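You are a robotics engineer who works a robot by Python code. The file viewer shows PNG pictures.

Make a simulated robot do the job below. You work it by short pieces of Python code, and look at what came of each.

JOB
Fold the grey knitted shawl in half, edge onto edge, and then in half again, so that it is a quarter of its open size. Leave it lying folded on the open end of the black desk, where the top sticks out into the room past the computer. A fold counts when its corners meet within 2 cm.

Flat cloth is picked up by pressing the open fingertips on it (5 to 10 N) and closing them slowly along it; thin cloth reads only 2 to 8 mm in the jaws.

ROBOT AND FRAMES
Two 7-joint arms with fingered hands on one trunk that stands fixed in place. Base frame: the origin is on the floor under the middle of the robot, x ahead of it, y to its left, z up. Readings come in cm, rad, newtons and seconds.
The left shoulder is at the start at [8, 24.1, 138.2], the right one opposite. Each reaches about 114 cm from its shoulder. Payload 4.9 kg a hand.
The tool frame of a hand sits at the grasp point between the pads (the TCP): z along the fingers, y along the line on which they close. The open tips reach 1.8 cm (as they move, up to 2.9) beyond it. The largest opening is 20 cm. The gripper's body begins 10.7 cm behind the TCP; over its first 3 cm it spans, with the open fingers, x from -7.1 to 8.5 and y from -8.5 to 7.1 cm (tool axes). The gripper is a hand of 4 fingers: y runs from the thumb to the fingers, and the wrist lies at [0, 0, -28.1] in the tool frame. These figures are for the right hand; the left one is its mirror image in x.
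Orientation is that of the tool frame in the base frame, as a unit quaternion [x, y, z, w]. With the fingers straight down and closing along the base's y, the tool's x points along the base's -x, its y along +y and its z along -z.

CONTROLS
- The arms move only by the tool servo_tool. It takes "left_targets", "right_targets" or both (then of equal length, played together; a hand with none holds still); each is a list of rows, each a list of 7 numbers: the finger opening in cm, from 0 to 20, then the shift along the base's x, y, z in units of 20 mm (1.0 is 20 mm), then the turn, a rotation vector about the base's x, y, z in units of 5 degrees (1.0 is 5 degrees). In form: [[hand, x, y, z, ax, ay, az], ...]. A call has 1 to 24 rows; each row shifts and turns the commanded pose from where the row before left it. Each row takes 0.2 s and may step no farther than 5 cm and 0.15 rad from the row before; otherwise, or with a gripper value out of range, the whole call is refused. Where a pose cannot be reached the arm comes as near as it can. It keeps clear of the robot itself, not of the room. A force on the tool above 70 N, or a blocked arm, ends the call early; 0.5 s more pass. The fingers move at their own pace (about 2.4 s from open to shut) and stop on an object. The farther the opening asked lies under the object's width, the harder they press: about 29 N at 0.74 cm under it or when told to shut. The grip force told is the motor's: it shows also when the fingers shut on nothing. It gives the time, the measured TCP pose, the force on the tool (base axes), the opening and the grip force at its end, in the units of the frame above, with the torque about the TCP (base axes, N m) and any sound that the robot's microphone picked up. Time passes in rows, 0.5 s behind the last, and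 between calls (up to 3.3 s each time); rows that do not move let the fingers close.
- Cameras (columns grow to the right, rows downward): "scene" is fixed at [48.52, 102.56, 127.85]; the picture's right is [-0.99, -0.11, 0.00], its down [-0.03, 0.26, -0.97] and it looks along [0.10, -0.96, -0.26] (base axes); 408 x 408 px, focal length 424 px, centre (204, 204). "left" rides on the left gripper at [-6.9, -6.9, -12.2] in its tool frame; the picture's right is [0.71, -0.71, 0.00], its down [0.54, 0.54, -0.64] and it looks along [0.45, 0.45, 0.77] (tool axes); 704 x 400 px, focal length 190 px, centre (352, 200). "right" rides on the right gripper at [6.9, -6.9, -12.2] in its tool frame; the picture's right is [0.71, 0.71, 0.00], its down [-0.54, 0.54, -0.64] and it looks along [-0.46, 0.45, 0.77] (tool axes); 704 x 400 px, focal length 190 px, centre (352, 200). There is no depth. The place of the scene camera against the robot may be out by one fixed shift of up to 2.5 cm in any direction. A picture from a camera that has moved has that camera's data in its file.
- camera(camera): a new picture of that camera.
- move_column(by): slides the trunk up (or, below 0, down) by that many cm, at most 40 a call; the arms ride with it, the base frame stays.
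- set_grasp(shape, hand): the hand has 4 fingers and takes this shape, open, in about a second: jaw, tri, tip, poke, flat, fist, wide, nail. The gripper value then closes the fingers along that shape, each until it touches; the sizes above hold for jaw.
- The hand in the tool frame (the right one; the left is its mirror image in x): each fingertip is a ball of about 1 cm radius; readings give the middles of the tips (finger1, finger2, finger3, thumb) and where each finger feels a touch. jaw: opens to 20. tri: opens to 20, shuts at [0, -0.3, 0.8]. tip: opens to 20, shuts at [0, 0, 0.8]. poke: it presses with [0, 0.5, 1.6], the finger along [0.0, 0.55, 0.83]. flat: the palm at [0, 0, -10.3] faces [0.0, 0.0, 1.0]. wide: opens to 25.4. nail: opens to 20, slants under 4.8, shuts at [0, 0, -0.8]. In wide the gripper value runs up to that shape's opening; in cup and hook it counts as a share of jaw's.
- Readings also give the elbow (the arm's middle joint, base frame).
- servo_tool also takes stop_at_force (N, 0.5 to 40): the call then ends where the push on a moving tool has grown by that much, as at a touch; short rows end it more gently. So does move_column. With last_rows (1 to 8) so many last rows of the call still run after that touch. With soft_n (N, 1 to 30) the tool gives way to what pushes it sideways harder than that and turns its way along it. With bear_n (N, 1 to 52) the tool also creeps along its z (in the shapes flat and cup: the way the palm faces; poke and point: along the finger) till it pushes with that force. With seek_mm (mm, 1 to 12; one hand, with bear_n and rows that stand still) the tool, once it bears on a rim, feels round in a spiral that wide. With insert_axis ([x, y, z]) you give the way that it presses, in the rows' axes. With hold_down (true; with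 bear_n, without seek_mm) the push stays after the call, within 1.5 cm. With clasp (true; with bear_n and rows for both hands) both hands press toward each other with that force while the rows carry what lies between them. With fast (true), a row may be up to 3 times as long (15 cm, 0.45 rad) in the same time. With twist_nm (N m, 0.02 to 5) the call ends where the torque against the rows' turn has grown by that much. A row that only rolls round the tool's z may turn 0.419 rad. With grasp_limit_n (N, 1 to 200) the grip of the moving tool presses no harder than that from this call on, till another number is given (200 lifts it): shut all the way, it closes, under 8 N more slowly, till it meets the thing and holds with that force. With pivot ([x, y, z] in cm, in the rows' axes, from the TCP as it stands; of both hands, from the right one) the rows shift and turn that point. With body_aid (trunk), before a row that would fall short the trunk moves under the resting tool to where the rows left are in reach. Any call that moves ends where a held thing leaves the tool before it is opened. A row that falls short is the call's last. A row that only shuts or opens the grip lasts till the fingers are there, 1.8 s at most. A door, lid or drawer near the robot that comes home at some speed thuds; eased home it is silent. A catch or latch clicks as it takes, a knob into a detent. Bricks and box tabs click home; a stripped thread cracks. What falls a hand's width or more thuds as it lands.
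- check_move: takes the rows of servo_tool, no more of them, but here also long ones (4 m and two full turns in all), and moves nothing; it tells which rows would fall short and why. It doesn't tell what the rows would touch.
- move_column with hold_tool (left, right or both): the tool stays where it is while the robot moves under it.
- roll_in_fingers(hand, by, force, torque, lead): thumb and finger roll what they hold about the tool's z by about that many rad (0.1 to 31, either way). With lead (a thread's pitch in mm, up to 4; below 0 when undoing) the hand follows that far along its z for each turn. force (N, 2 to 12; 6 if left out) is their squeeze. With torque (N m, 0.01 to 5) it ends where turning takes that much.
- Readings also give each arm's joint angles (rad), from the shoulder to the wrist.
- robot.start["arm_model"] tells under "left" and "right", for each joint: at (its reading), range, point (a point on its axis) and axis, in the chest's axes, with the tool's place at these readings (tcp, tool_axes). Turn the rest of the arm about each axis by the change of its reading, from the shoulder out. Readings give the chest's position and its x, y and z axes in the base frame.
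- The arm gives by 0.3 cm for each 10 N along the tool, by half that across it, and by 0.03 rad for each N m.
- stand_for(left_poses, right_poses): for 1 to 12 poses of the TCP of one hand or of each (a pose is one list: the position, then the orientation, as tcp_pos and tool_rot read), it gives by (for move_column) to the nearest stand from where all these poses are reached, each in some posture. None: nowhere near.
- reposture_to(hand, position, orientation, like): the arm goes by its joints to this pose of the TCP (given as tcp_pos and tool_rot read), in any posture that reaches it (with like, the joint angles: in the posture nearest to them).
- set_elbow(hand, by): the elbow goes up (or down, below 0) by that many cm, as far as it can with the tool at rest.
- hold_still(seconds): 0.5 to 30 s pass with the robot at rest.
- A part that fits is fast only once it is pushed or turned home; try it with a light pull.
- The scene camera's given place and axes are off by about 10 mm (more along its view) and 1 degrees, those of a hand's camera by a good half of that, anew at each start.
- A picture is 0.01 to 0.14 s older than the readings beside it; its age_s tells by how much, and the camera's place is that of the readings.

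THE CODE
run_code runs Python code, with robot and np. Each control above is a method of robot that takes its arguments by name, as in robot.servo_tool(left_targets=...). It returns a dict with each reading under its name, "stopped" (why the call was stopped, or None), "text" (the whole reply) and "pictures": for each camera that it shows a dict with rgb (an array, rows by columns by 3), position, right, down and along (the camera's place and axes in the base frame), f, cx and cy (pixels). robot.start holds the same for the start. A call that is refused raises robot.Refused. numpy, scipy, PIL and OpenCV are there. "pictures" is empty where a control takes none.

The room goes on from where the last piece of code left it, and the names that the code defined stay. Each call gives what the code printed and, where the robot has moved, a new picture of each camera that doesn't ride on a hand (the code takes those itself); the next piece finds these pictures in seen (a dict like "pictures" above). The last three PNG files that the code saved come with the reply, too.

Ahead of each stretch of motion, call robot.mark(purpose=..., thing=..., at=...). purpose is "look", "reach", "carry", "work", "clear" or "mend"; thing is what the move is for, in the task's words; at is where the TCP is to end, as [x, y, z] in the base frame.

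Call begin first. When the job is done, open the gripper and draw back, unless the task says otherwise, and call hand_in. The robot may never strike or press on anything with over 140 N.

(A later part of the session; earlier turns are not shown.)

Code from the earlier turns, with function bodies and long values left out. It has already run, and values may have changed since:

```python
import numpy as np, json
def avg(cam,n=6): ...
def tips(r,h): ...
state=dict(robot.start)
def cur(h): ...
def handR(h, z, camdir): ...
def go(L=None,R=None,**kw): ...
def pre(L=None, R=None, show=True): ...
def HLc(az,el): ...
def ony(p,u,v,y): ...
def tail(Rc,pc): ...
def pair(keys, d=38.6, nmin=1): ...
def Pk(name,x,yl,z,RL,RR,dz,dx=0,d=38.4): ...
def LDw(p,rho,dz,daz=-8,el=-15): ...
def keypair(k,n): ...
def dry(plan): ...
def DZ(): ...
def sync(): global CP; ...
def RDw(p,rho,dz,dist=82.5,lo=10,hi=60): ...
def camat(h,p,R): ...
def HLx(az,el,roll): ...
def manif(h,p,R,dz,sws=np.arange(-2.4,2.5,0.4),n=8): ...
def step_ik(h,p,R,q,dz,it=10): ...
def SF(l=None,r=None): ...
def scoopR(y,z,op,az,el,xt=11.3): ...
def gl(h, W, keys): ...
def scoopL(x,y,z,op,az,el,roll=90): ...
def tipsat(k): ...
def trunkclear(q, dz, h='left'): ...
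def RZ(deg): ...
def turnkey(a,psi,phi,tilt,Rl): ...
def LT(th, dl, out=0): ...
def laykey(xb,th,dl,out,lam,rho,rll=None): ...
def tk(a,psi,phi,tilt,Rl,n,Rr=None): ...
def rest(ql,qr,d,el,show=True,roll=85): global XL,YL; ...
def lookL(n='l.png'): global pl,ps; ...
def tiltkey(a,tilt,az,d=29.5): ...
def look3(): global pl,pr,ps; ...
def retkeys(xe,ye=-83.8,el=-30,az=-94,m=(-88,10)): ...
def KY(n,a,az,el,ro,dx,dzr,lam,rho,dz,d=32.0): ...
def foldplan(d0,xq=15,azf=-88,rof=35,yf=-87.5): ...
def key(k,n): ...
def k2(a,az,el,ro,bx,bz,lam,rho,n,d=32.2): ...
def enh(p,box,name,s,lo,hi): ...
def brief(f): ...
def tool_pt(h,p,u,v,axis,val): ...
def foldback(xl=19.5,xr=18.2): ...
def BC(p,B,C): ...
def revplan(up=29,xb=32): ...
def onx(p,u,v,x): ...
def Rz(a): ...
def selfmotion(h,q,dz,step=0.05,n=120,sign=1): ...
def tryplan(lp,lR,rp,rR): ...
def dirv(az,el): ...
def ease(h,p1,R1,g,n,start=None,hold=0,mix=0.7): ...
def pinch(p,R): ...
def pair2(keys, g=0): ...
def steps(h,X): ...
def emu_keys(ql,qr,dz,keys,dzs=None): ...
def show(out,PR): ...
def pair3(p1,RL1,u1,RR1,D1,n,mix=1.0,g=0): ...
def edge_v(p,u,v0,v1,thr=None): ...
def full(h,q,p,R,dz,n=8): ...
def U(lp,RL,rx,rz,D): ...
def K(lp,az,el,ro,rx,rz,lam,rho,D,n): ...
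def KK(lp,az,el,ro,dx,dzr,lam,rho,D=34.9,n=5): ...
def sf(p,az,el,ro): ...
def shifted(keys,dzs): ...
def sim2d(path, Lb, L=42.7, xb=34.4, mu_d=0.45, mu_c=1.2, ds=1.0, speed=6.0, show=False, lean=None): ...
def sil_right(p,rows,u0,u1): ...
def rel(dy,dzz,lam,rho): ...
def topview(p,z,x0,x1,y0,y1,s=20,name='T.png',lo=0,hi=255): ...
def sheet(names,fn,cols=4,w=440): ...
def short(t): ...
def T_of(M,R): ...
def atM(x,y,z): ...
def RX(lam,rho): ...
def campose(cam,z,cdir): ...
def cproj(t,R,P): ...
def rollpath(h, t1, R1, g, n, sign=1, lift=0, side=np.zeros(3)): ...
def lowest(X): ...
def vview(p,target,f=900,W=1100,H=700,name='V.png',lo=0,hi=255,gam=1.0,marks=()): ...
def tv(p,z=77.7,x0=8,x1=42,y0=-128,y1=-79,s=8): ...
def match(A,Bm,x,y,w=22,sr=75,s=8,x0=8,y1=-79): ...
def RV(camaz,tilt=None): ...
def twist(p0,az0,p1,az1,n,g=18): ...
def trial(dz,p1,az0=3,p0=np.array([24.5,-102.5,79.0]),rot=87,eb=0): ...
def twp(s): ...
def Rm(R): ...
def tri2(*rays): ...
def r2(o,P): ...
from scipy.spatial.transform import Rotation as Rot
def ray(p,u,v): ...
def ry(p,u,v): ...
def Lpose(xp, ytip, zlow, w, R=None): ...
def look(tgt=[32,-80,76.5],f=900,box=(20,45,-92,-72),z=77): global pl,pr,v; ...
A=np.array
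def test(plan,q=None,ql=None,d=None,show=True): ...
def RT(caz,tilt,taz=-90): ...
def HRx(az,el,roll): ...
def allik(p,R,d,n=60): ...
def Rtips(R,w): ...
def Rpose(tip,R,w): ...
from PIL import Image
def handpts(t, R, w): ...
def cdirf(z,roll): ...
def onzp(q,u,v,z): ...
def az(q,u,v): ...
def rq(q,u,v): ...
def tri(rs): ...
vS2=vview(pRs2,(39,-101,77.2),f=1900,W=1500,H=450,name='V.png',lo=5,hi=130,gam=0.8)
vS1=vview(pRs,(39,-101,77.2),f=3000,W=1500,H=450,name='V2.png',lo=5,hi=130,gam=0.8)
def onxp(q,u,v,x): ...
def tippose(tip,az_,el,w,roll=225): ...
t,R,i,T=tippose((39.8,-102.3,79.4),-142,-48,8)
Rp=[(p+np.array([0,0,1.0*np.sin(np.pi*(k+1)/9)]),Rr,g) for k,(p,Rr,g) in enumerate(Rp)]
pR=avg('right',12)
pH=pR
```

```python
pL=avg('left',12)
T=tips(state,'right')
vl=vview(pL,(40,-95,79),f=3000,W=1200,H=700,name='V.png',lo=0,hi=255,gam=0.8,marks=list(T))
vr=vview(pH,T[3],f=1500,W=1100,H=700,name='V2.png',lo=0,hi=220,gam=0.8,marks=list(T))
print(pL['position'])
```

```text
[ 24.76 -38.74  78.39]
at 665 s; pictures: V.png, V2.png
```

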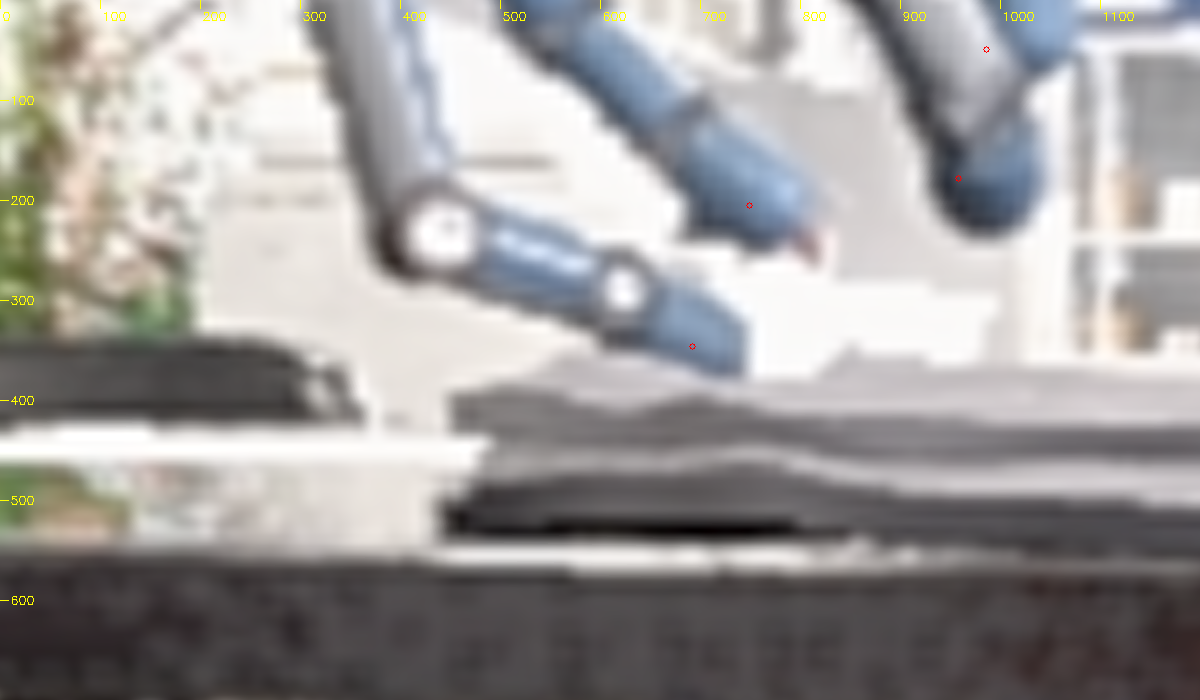

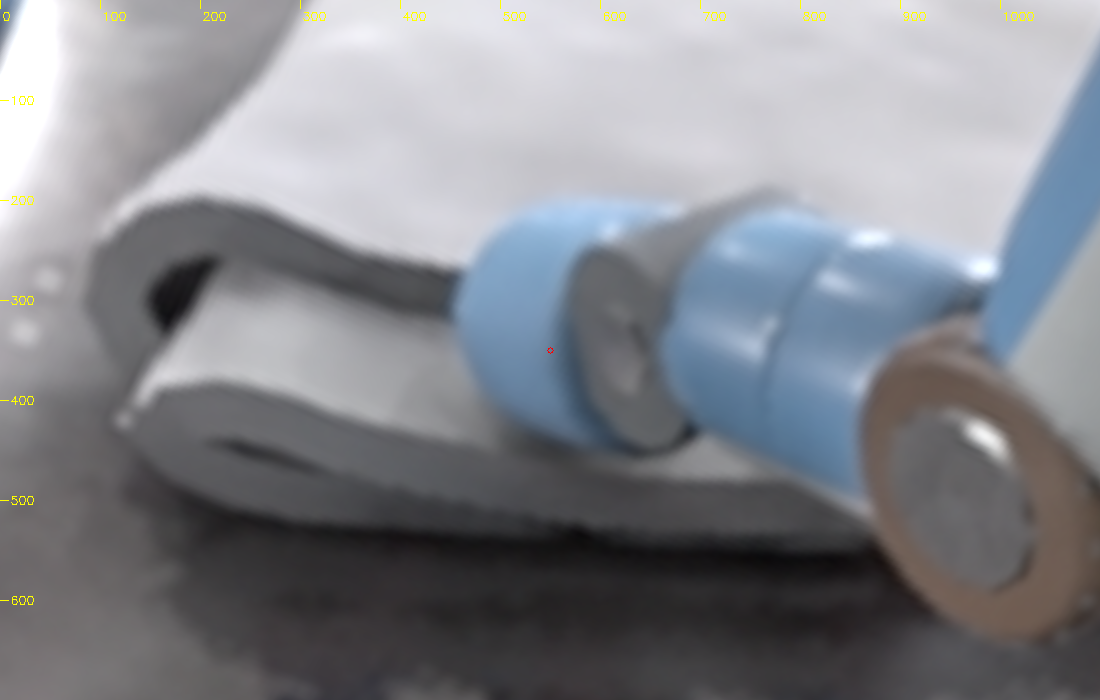

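```python
t0,R0=cur('right')
Rp=[(t0+A([-0.35,0,-0.5]),R0,8)]+[(t0+A([-0.35,0,-0.5-0.25*k]),R0,8) for k in range(1,8)]
robot.mark(purpose='reach',thing='inner layers of the grey knitted shawl',at=[float(v) for v in Rp[-1][0]])
r=go(None,Rp,stop_at_force=3)
print(tips(state,'right').round(2)); print([l for l in r['text'].split('\n') if 'touch' in l])
pR=avg('right',12); pH1=pR
vr=vview(pR,(39.5,-103.5,77.5),f=1200,W=1100,H=600,name='V2.png',lo=0,hi=220,gam=0.8)
topview(pR,77.6,26,46,-112,-82,s=30,name='T.png',lo=10,hi=200)
```

```text
t 666.8 stopped stopped in row 8 (right hand): the force on the tool changed by as much as was asked; the commanded pose now lies on the row's line, as far along as the tool got dz -35.8
  left [28.15, -52.02, 86.11] q [-0.31  1.24 -1.61  2.05 -0.06 -1.08  0.56] el [46.7, 7.29, 87.4] w 7.97 gf 0.0 F [0.0, 0.0, 0.6]
  right [36.86, -104.26, 81.59] q [ 1.39  1.79 -2.04  0.92  1.35 -1.61  1.96] el [19.41, -66.78, 110.35] w 7.96 gf 0.1 F [-0.4, 0.0, 2.0]
   ["right joints allow a turn about the tool's z of: [1.047, -4.887]", 'stops so far: 1', "stopped in row 8 (right hand): the force on the tool changed by as much as was asked; the commanded pose now lies on the row's line, as far along as the tool got"]
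[[  39.51 -108.55   81.02]
 [  33.61 -106.89   84.37]
 [  33.34 -100.64   81.02]
 [  39.28 -102.4    77.7 ]]
[]
at 667 s; pictures: scene, V2.png, T.png
```

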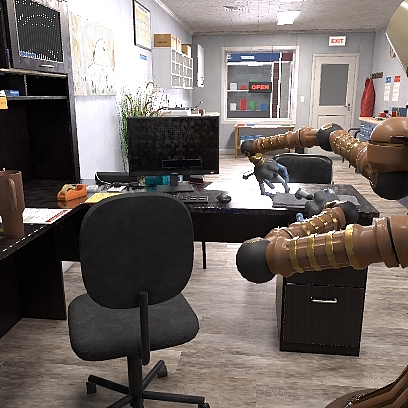

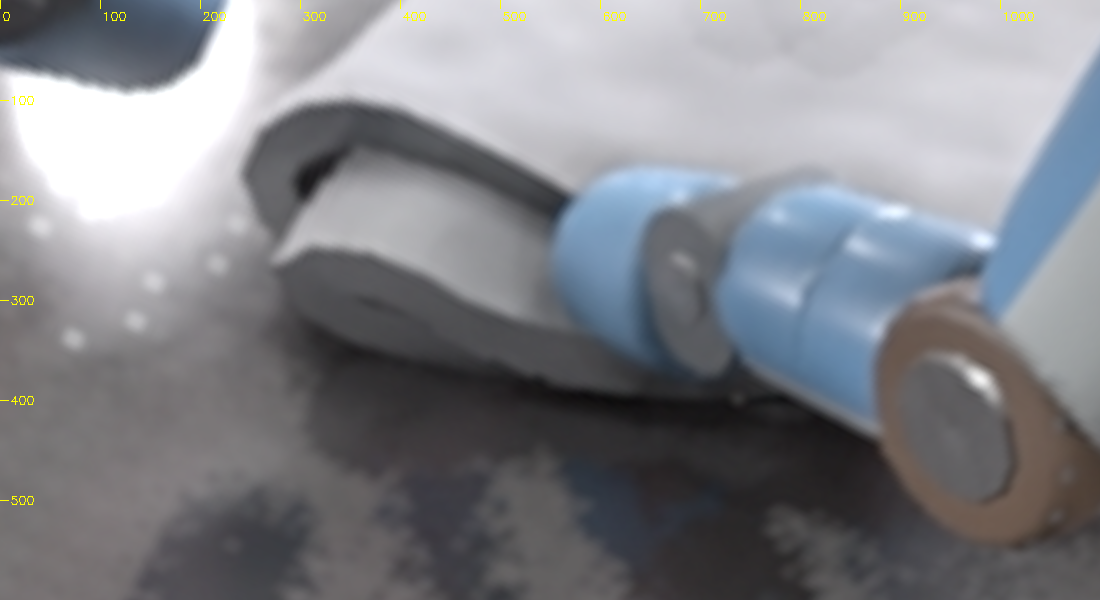

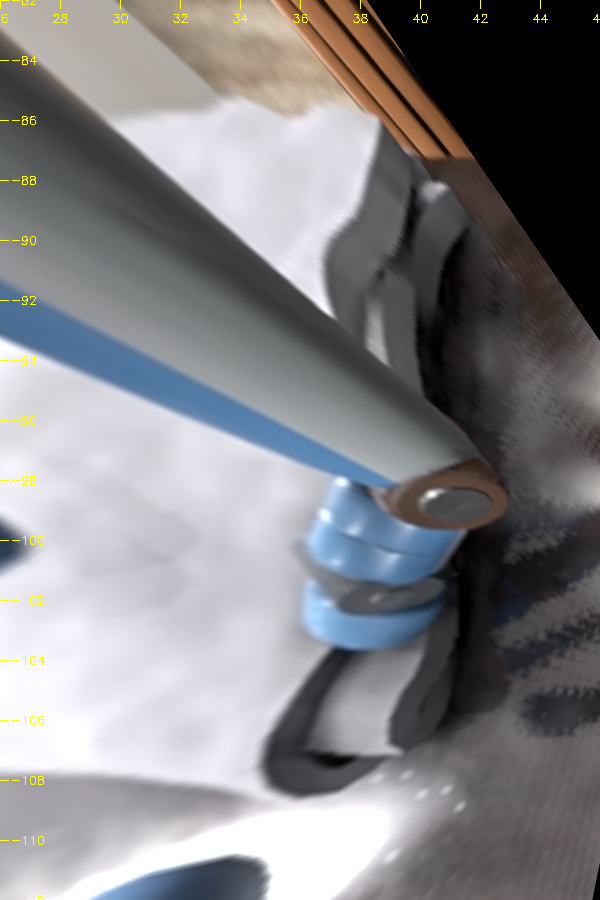

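```python
t0,R0=cur('right')
Rp=[(t0+A([0.08*min(k,3),-0.35*k,-0.12]),R0,8) for k in range(1,7)]+[(t0+A([0.24,-2.1,-0.12]),R0,8)]
robot.mark(purpose='work',thing='inner layers of the grey knitted shawl',at=[float(v) for v in Rp[-1][0]])
r=go(None,Rp)
print(tips(state,'right').round(2))
pR=avg('right',12); pH2=pR
vr=vview(pR,(39.5,-104.5,77.5),f=1200,W=1100,H=600,name='V2.png',lo=0,hi=220,gam=0.8)
a=topview(pH1,77.6,30,46,-112,-82,s=30,name='T.png',lo=10,hi=200); b=topview(pR,77.6,30,46,-112,-82,s=30,name='T.png',lo=10,hi=200)
Image.fromarray(np.hstack([a,b])).save('T.png')
```

```text
t 668.4 stopped None dz -35.8
  left [28.16, -52.01, 86.11] q [-0.31  1.24 -1.61  2.05 -0.06 -1.08  0.56] el [46.69, 7.09, 87.25] w 7.97 gf 0.0 F [0.9, 0.1, 0.3]
  right [37.16, -106.44, 81.57] q [ 1.34  1.75 -2.04  0.77  1.34 -1.59  1.87] el [21.6, -66.12, 108.63] w 7.87 gf 0.0 F [-0.5, 1.0, 4.2]
   ["right joints allow a turn about the tool's z of: [1.047, -4.887]", 'stops so far: 1']
[[  39.82 -110.72   80.97]
 [  33.92 -109.08   84.34]
 [  33.63 -102.82   81.03]
 [  39.57 -104.56   77.69]]
at 668 s; pictures: scene, V2.png, T.png
```

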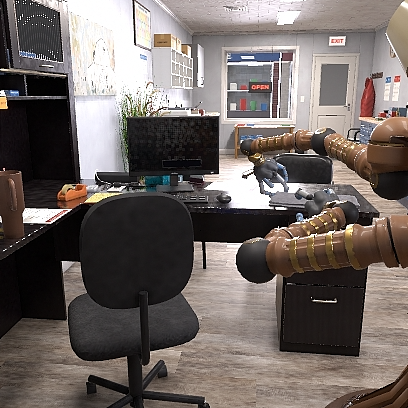

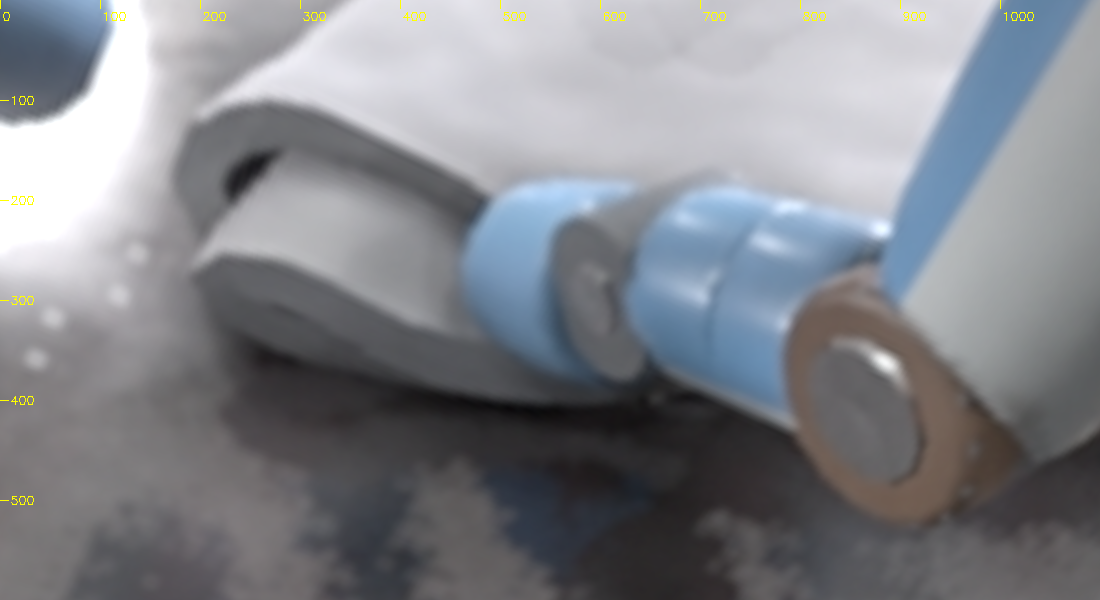

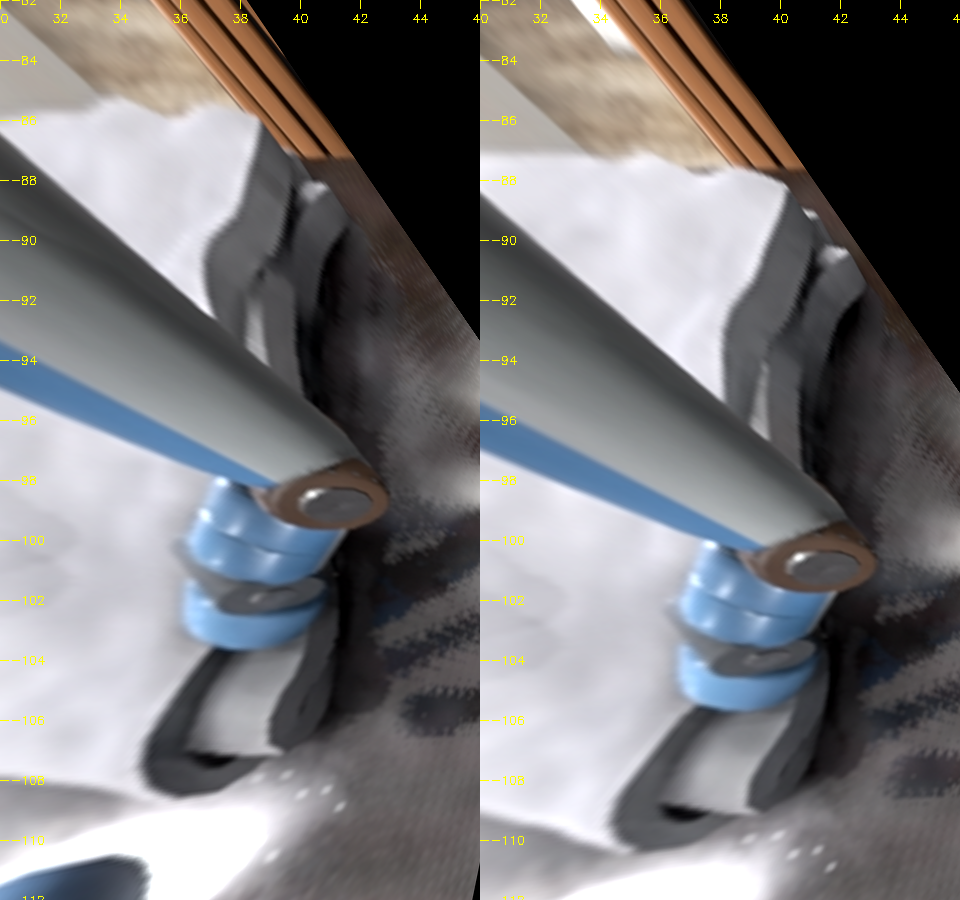

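```python
t0,R0=cur('right')
up=[(t0+A([0.15,0.0,0.6]),R0,8),(t0+A([0.5,0.25,1.0]),R0,8),(t0+A([0.85,0.5,0.8]),R0,8)]
dn=[(t0+A([0.85,0.5,0.8-0.25*k]),R0,8) for k in range(1,7)]
robot.mark(purpose='reach',thing='inner layers of the grey knitted shawl',at=[float(v) for v in dn[-1][0]])
r=go(None,up)
pR=avg('right',10); pH3=pR
vr=vview(pR,(39.5,-105.5,77.5),f=1200,W=1100,H=600,name='V.png',lo=0,hi=220,gam=0.8)
r=go(None,dn,stop_at_force=2.5)
print(tips(state,'right').round(2))
pR=avg('right',12); pH4=pR
vr=vview(pR,(39.5,-105.5,77.5),f=1200,W=1100,H=600,name='V2.png',lo=0,hi=220,gam=0.8)
```

```text
t 669.5 stopped None dz -35.8
  left [28.18, -52.03, 86.11] q [-0.31  1.24 -1.61  2.05 -0.06 -1.08  0.56] el [46.99, 7.12, 87.27] w 7.97 gf 0.0 F [0.1, -0.2, 0.5]
  right [37.84, -105.8, 82.26] q [ 1.34  1.76 -2.04  0.78  1.33 -1.61  1.88] el [21.63, -66.48, 108.72] w 8.05 gf 0.1 F [-0.2, 0.3, -0.1]
   ["right joints allow a turn about the tool's z of: [1.047, -4.887]", 'stops so far: 1']
t 671.1 stopped stopped in row 6 (right hand): the force on the tool changed by as much as was asked; the commanded pose now lies on the row's line, as far along as the tool got dz -35.8
  left [28.16, -52.02, 86.11] q [-0.31  1.24 -1.61  2.05 -0.06 -1.08  0.56] el [46.82, 7.36, 87.26] w 7.97 gf 0.2 F [0.6, -0.5, -0.5]
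  right [38.25, -105.99, 81.35] q [ 1.32  1.74 -2.03  0.74  1.33 -1.61  1.86] el [22.52, -66.22, 108.05] w 7.96 gf 0.1 F [-1.0, 0.4, 2.5]
   ["right joints allow a turn about the tool's z of: [1.222, -4.712]", 'stops so far: 1', "stopped in row 6 (right hand): the force on the tool changed by as much as was asked; the commanded pose now lies on the row's line, as far along as the tool got"]
[[  40.9  -110.27   80.73]
 [  34.99 -108.65   84.09]
 [  34.73 -102.36   80.82]
 [  40.64 -104.09   77.62]]
at 671 s; pictures: scene, V.png, V2.png
```

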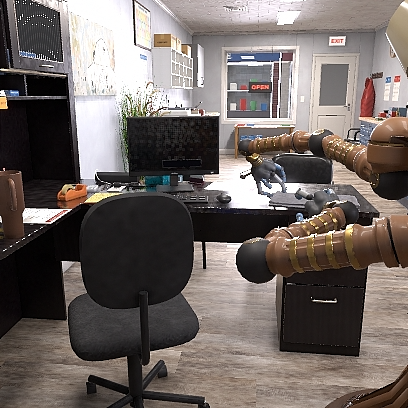

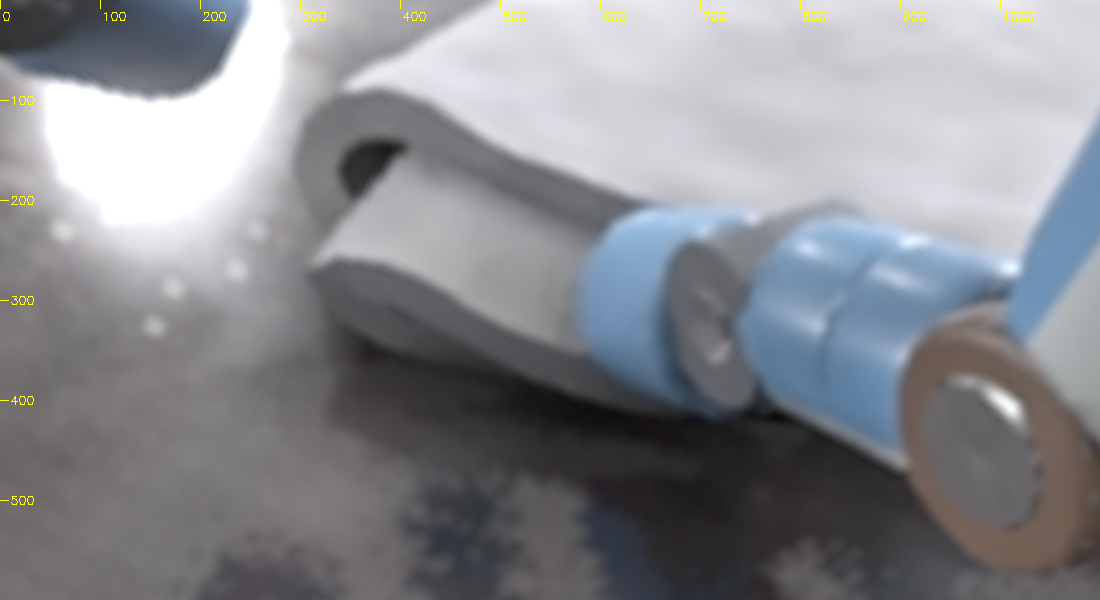

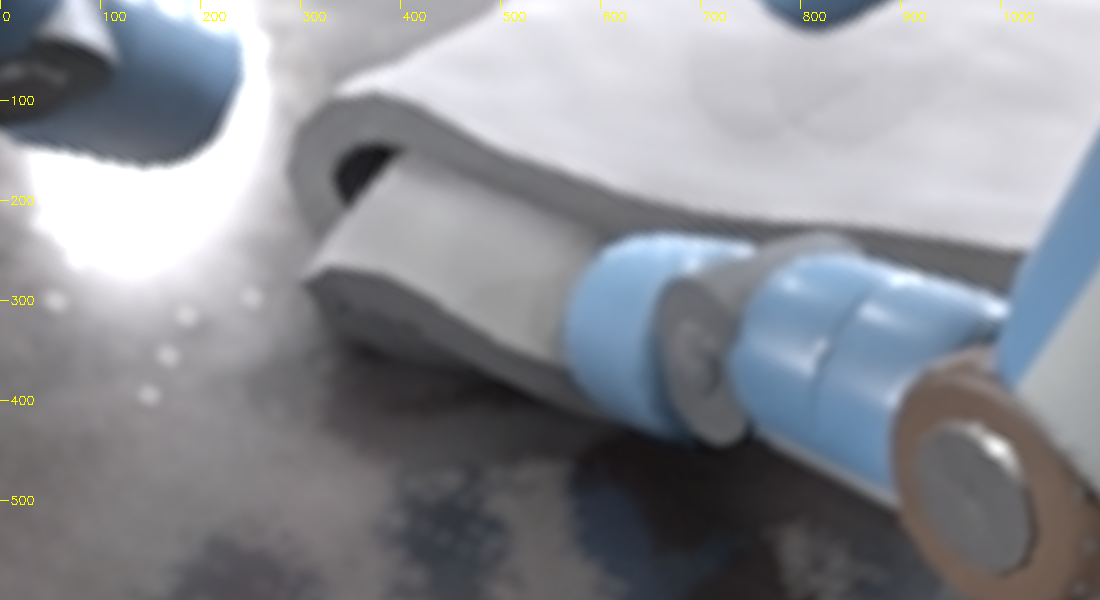

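```python
t0,R0=cur('right')
Rp=[(t0+A([-0.06*k,-0.28*k,-0.1]),R0,8) for k in range(1,7)]+[(t0+A([-0.36,-1.7,-0.1]),R0,8)]
robot.mark(purpose='work',thing='inner layers of the grey knitted shawl',at=[float(v) for v in Rp[-1][0]])
r=go(None,Rp)
print(tips(state,'right').round(2))
pR=avg('right',12); pH5=pR
vr=vview(pR,(39.2,-107.2,77.5),f=1200,W=1100,H=600,name='V2.png',lo=0,hi=220,gam=0.8)
a=topview(pH4,77.6,30,46,-114,-84,s=30,name='T.png',lo=10,hi=200); b=topview(pR,77.6,30,46,-114,-84,s=30,name='T.png',lo=10,hi=200)
Image.fromarray(np.hstack([a,b])).save('T.png')
```

```text
t 673.0 stopped None dz -35.8
  left [28.15, -52.01, 86.11] q [-0.31  1.24 -1.61  2.05 -0.06 -1.08  0.56] el [46.99, 7.07, 87.37] w 7.97 gf 0.1 F [-0.6, 0.6, 0.0]
  right [38.0, -107.61, 81.44] q [ 1.29  1.71 -2.02  0.62  1.32 -1.59  1.79] el [23.95, -65.46, 106.62] w 7.91 gf 0.0 F [0.1, 2.2, 4.1]
   ["right joints allow a turn about the tool's z of: [1.222, -4.712]", 'stops so far: 1']
[[  40.66 -111.89   80.81]
 [  34.74 -110.28   84.15]
 [  34.48 -103.98   80.91]
 [  40.43 -105.59   77.44]]
at 673 s; pictures: scene, V2.png, T.png
```

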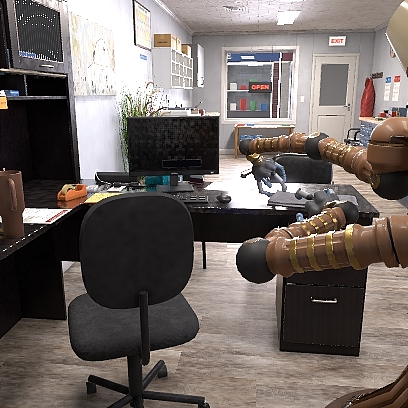

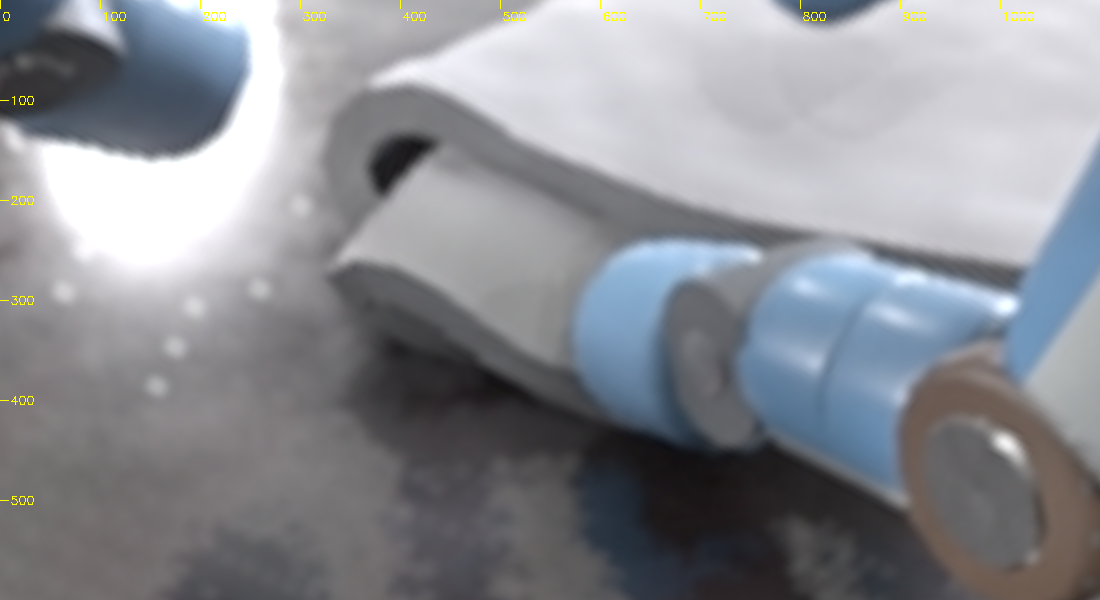

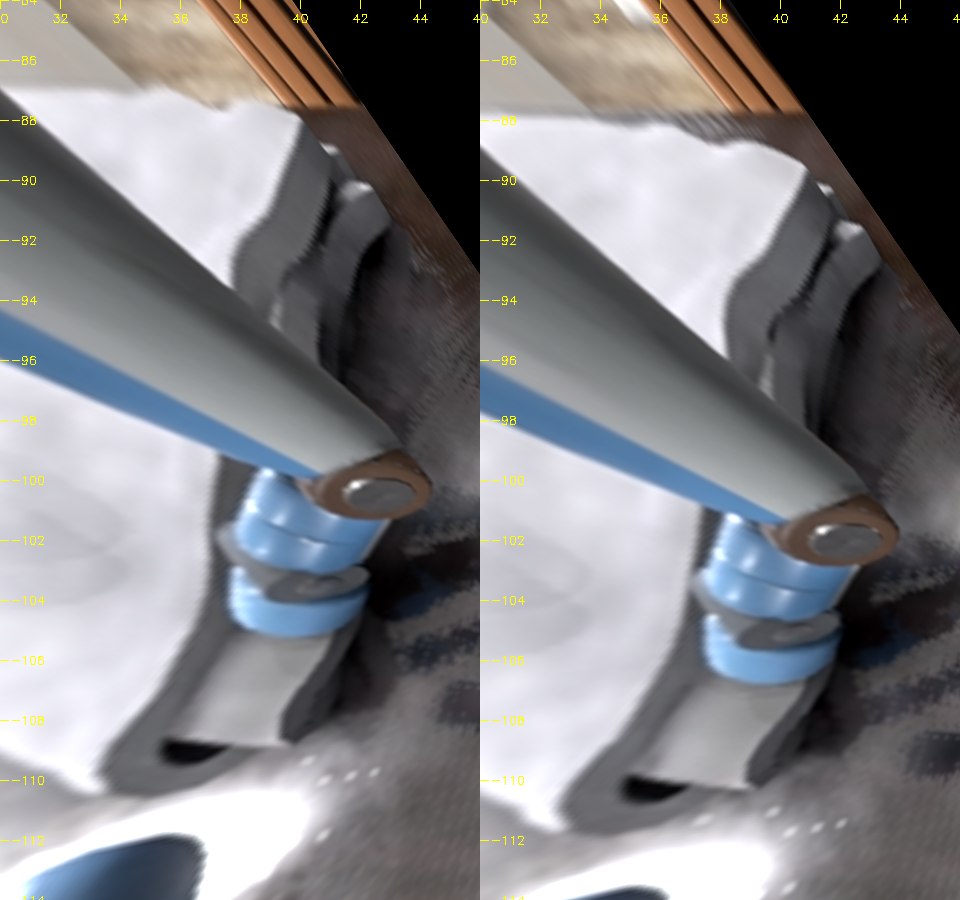

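```python
t0,R0=cur('right')
tH=A([29,-99.3,84.0]); RH=RT(0,0)
Rp=[(t0+A([0.1,0,1.2]),R0,9)]+ease('right',tH,RH,15,11,start=(t0+A([0.1,0,1.2]),R0))
Rp=[(p+A([0,0,2.5*np.sin(np.pi*k/11)]),Rr,min(15,9+1.0*k)) for k,(p,Rr,g) in enumerate(Rp)]
print([round(min(q[0][2] for q in handpts(p,Rr,g)),1) for p,Rr,g in Rp])
pre(None,Rp)
robot.mark(purpose='reach',thing='grey knitted shawl',at=[float(v) for v in tH])
r=go(None,Rp)
pR=avg('right',10); pT=pR
Image.fromarray(pR['rgb']).resize((1408,800),Image.BICUBIC).save('R.png')
topview(pR,78.3,-8,48,-116,-80,s=22,name='T.png',lo=20,hi=230)
```

```text
[np.float64(78.4), np.float64(79.0), np.float64(79.6), np.float64(80.4), np.float64(81.1), np.float64(81.8), np.float64(82.5), np.float64(83.1), np.float64(83.5), np.float64(83.7), np.float64(83.6), np.float64(83.2)]
left 12 [-0.31  1.24 -1.61  2.05 -0.06 -1.08  0.56] e0.00 (0.52, 4) [47.  7. 87.]
right 12 [ 1.81  1.76 -1.64  1.07  1.77 -1.6   1.61] e0.03 (0.06, 1) [  1. -68. 110.]
clear (np.float64(4.5), 'fo', 'sh') | every row is in reach
t 675.8 stopped None dz -35.4
  left [28.18, -52.01, 86.11] q [-0.31  1.23 -1.61  2.05 -0.07 -1.07  0.56] el [47.06, 7.23, 87.6] w 7.97 gf 0.0 F [-0.5, -0.5, 1.0]
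  right [28.84, -99.31, 83.74] q [ 1.82  1.76 -1.64  1.09  1.76 -1.59  1.62] el [0.96, -67.7, 110.43] w 14.79 gf 0.1 F [0.1, 0.4, -0.8]
   ["right joints allow a turn about the tool's z of: [1.396, -4.538]", 'stops so far: 1']
at 676 s; pictures: scene, R.png, T.png
```

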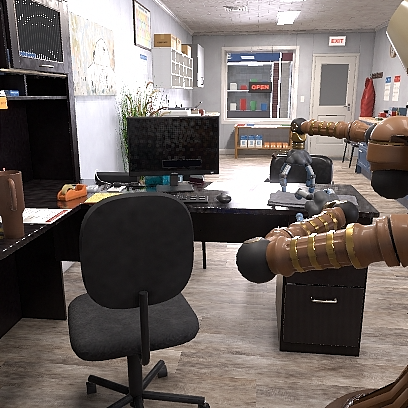

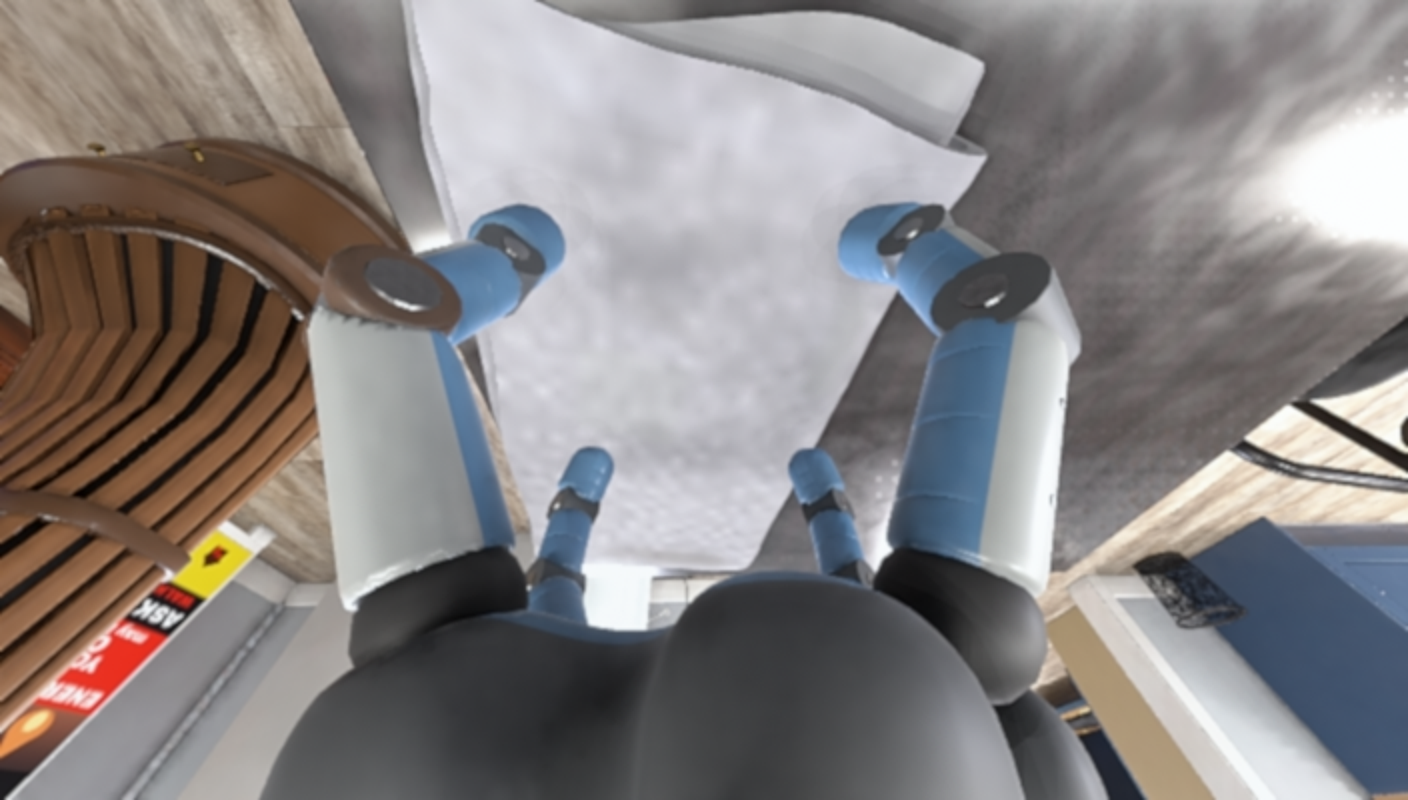

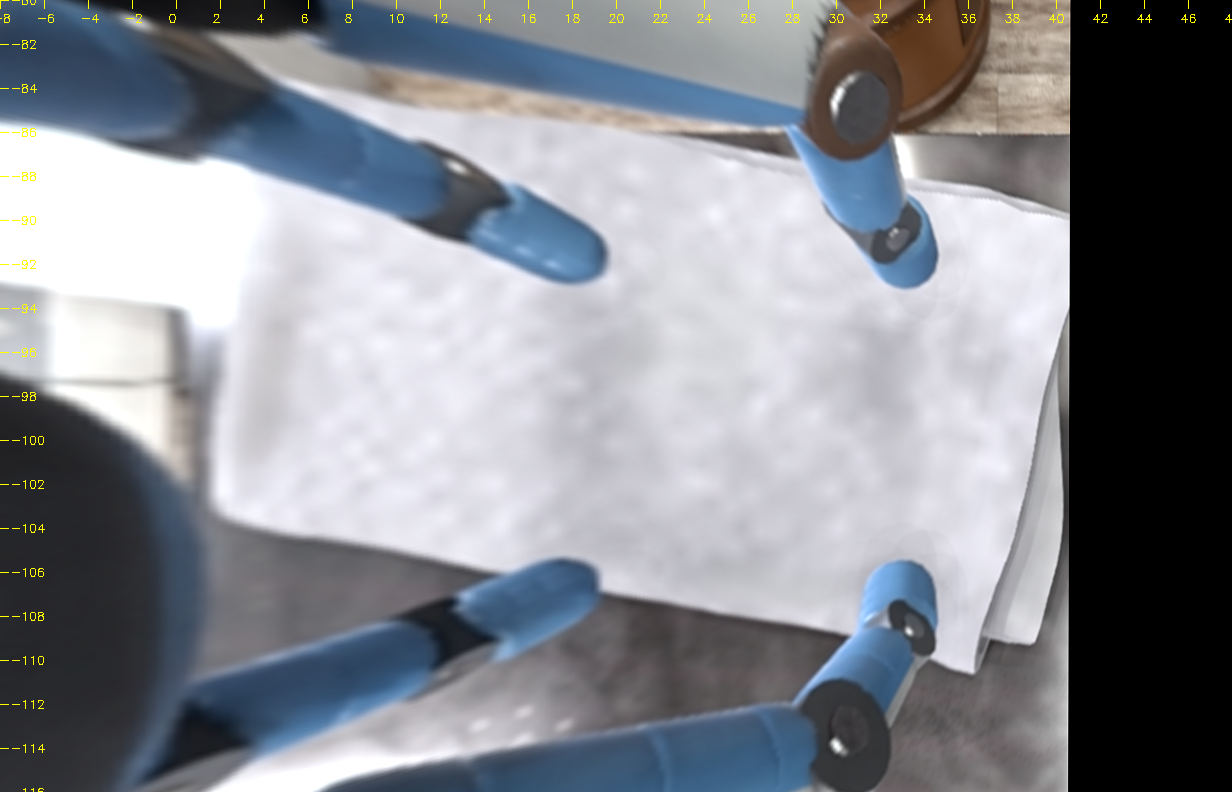

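```python
tD=A([26,-99.0,80.6]); RD=RT(-9.5,0)
RLs=HLx(-85,0,180); tLs=A([34.3,-71,74.5])
Rp=ease('right',tD,RD,14,8)
Lp=ease('left',tLs,RLs,7,12)
Rp=Rp+[(tD+A([0,0,-0.25*k]),RD,14) for k in range(1,5)]
piv=A([2,-93.5,0])
def rotp(t,R,deg,piv):
    Z=Rot.from_rotvec([0,0,np.radians(deg)]).as_matrix(); return piv+Z@(t-piv),Z@R
fut=[rotp(tD-A([0,0,1.4]),RD,d,piv)+(14,) for d in (4,8,12,16.6)]
pre(Lp,Rp+fut)
robot.mark(purpose='reach',thing='grey knitted shawl',at=[26,-99.0,79.2])
r=go(Lp,Rp)
t0,R0=cur('right')
r=go(None,[(t0+A([0,0,-0.15*k]),R0,14) for k in range(1,7)],stop_at_force=4)
print(tips(state,'right').round(2))
```

```text
left 16 [-0.63  0.97 -1.31  1.19 -0.71 -0.26  0.85] e0.01 (0.54, 4) [36. -2. 78.]
right 16 [ 1.84  2.12 -2.22  1.45  2.28 -1.11  1.48] e0.04 (0.03, 1) [  1. -64. 123.]
clear (np.float64(5.5), 'fo', 'sh') | every row is in reach
t 679.1 stopped None dz -35.9
  left [34.37, -70.87, 74.56] q [-0.64  0.97 -1.31  1.19 -0.7  -0.27  0.83] el [35.68, -1.37, 77.79] w 6.98 gf 0.1 F [0.3, 0.3, 0.4]
  right [25.94, -99.03, 79.61] q [ 1.87  1.8  -1.8   1.15  1.88 -1.45  1.75] el [-1.03, -67.1, 111.42] w 13.93 gf 0.0 F [-1.0, -0.6, 0.9]
   ["left joints allow a turn about the tool's z of: [5.061, -5.76]", "right joints allow a turn about the tool's z of: [1.396, -4.712]", 'stops so far: 1']
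t 680.8 stopped stopped in row 6 (right hand): the force on the tool changed by as much as was asked; the commanded pose now lies on the row's line, as far along as the tool got dz -36.2
  left [34.38, -70.86, 74.58] q [-0.64  0.97 -1.31  1.19 -0.7  -0.27  0.83] el [35.93, -1.64, 77.64] w 6.98 gf 0.1 F [0.1, -0.1, 0.9]
  right [25.9, -99.11, 79.33] q [ 1.87  1.81 -1.83  1.15  1.9  -1.44  1.74] el [-1.2, -67.16, 111.69] w 14.0 gf 0.1 F [-0.6, 2.0, 3.1]
   ["right joints allow a turn about the tool's z of: [1.396, -4.712]", 'stops so far: 1', "stopped in row 6 (right hand): the force on the tool changed by as much as was asked; the commanded pose now lies on the row's line, as far along as the tool got"]
[[  30.48 -105.52   78.56]
 [  19.37 -103.75   78.47]
 [  21.2   -92.52   78.6 ]
 [  32.44  -94.46   78.59]]
at 681 s; pictures: scene
```

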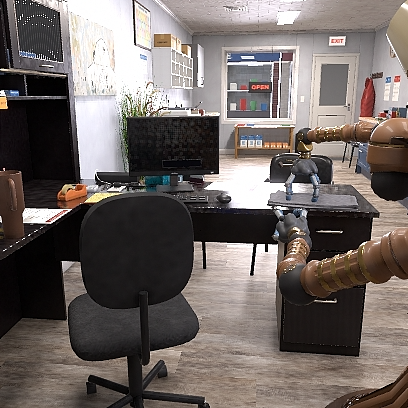

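```python
t0,R0=cur('right'); t0=t0+A([0,0,-0.2])
n=14
Rp=[(t0,R0,14)]+[rotp(t0,R0,15.5*(0.6*(3*(k/n)**2-2*(k/n)**3)+0.4*k/n),piv)+(14,) for k in range(1,n+1)]
robot.mark(purpose='carry',thing='grey knitted shawl',at=[float(v) for v in Rp[-1][0]])
r=go(None,Rp)
print(tips(state,'right').round(2))
pR=avg('right',8); pL=avg('left',12)
topview(pR,78.0,-8,48,-112,-74,s=22,name='T.png',lo=20,hi=230)
Image.fromarray(pL['rgb']).resize((1408,800),Image.BICUBIC).save('L.png')
vl=vview(pL,(34,-81,75),f=1100,W=1300,H=700,name='V.png',lo=0,hi=200,gam=0.6)
```

```text
t 684.3 stopped None dz -36.1
  left [34.37, -70.87, 74.57] q [-0.64  0.97 -1.31  1.19 -0.7  -0.27  0.83] el [35.93, -1.64, 77.64] w 6.98 gf 0.0 F [-0.4, 0.6, 0.0]
  right [26.57, -92.65, 79.18] q [ 1.87  2.07 -2.13  1.42  2.2  -1.17  1.53] el [-0.66, -63.87, 121.41] w 14.08 gf 0.1 F [-0.4, -2.9, 3.6]
   ["right joints allow a turn about the tool's z of: [1.571, -4.538]", 'stops so far: 1']
[[ 32.79 -97.75  78.23]
 [ 21.47 -98.84  78.38]
 [ 20.3  -87.52  78.45]
 [ 31.59 -86.5   78.3 ]]
at 684 s; pictures: scene, T.png, L.png, V.png
```

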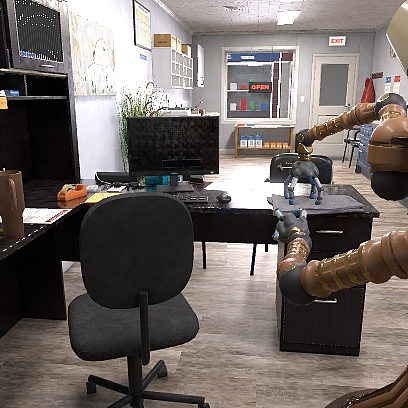

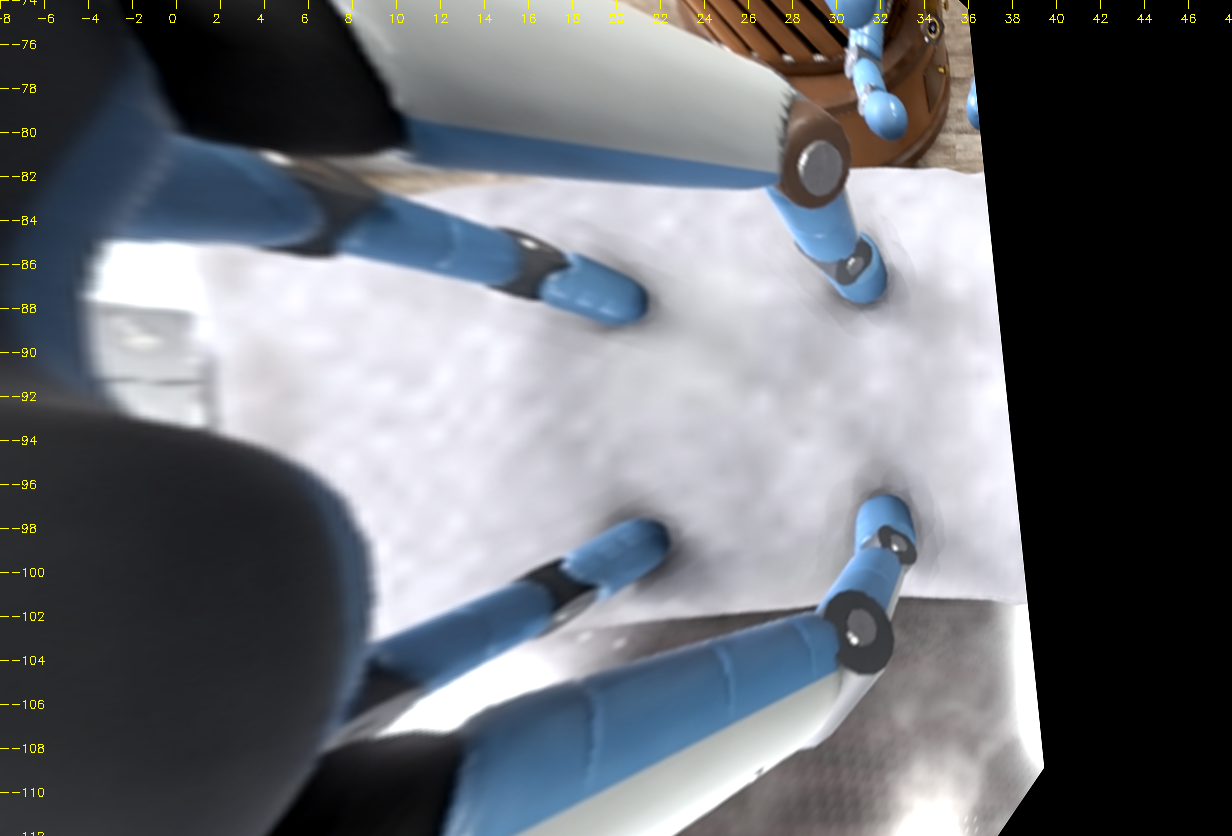

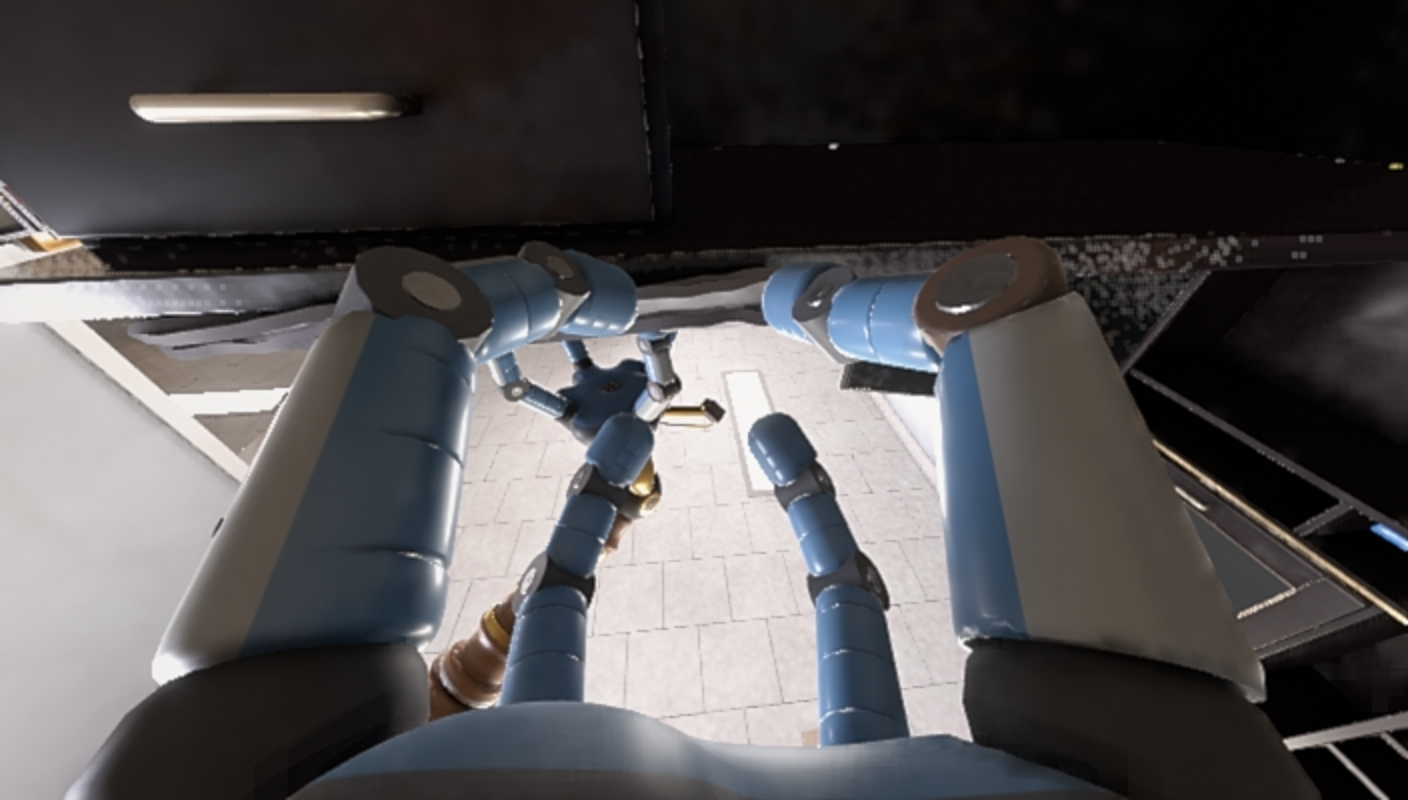

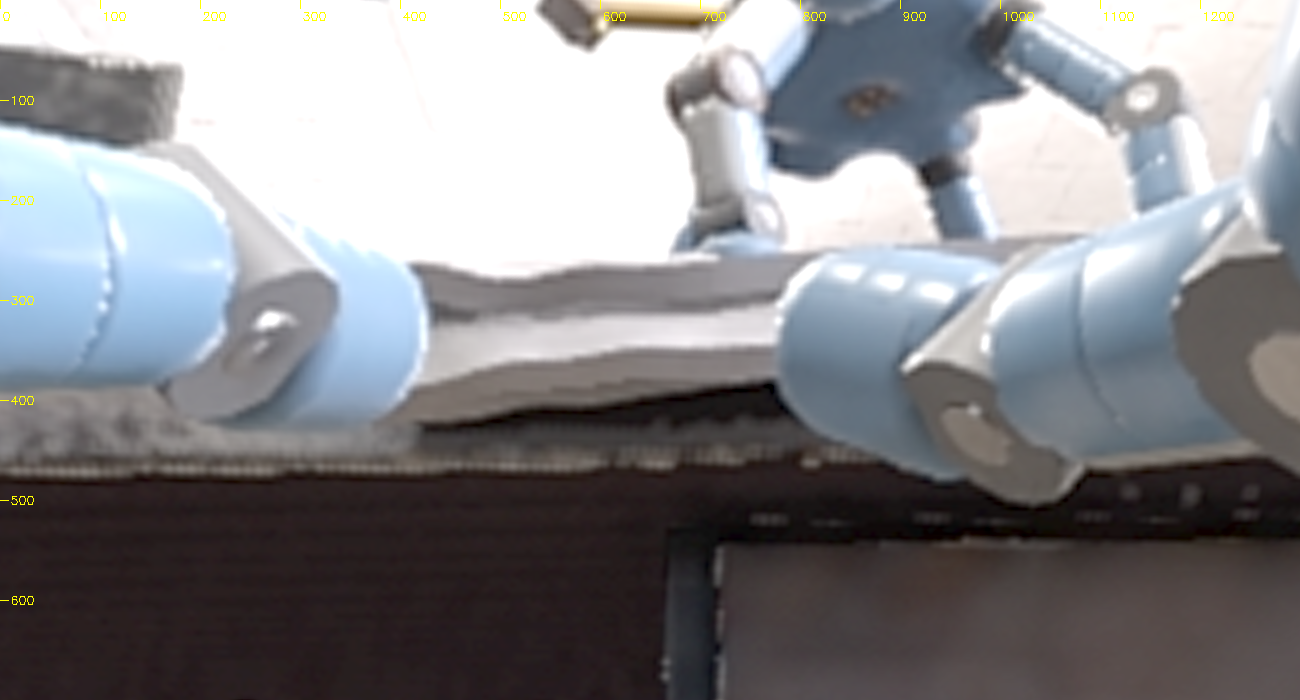

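```python
tL1=A([34.6,-77.5,67.5])
Lp=ease('left',tL1,RLs,7,8)
pre(Lp,None)
robot.mark(purpose='reach',thing='bottom corner of the grey knitted shawl',at=[float(v) for v in tL1])
r=go(Lp,None)
print(tips(state,'left').round(2))
pL=avg('left',24); pL1=pL
Image.fromarray(pL['rgb']).resize((1408,800),Image.BICUBIC).save('L.png')
vl=vview(pL,(34,-82,74.5),f=1300,W=1300,H=700,name='V.png',lo=0,hi=160,gam=0.55)
```

```text
left 8 [-1.22  0.84 -0.09  0.65 -1.15  0.22  0.43] e0.04 (0.62, 4) [ 20. -11.  75.]
right 8 [ 1.87  2.07 -2.13  1.42  2.2  -1.17  1.53] e0.00 (-0.0, 1) [ -1. -64. 121.]
clear (np.float64(14.4), 'fing', 'fing') | every row is in reach
t 687.4 stopped None dz -36.1
  left [34.74, -77.69, 67.43] q [-1.24  0.86 -0.05  0.61 -1.09  0.24  0.33] el [19.7, -10.69, 75.96] w 6.98 gf 0.0 F [0.2, 0.3, -0.2]
  right [26.57, -92.6, 79.18] q [ 1.87  2.07 -2.13  1.42  2.2  -1.17  1.53] el [-0.34, -63.3, 121.41] w 13.99 gf 0.2 F [0.2, -1.8, 3.7]
   ["left joints allow a turn about the tool's z of: [3.316, -3.84]", 'stops so far: 1']
[[ 31.67 -78.78  64.25]
 [ 31.67 -78.8   70.61]
 [ 37.91 -78.26  70.53]
 [ 38.09 -78.23  64.27]]
at 687 s; pictures: scene, L.png, V.png
```

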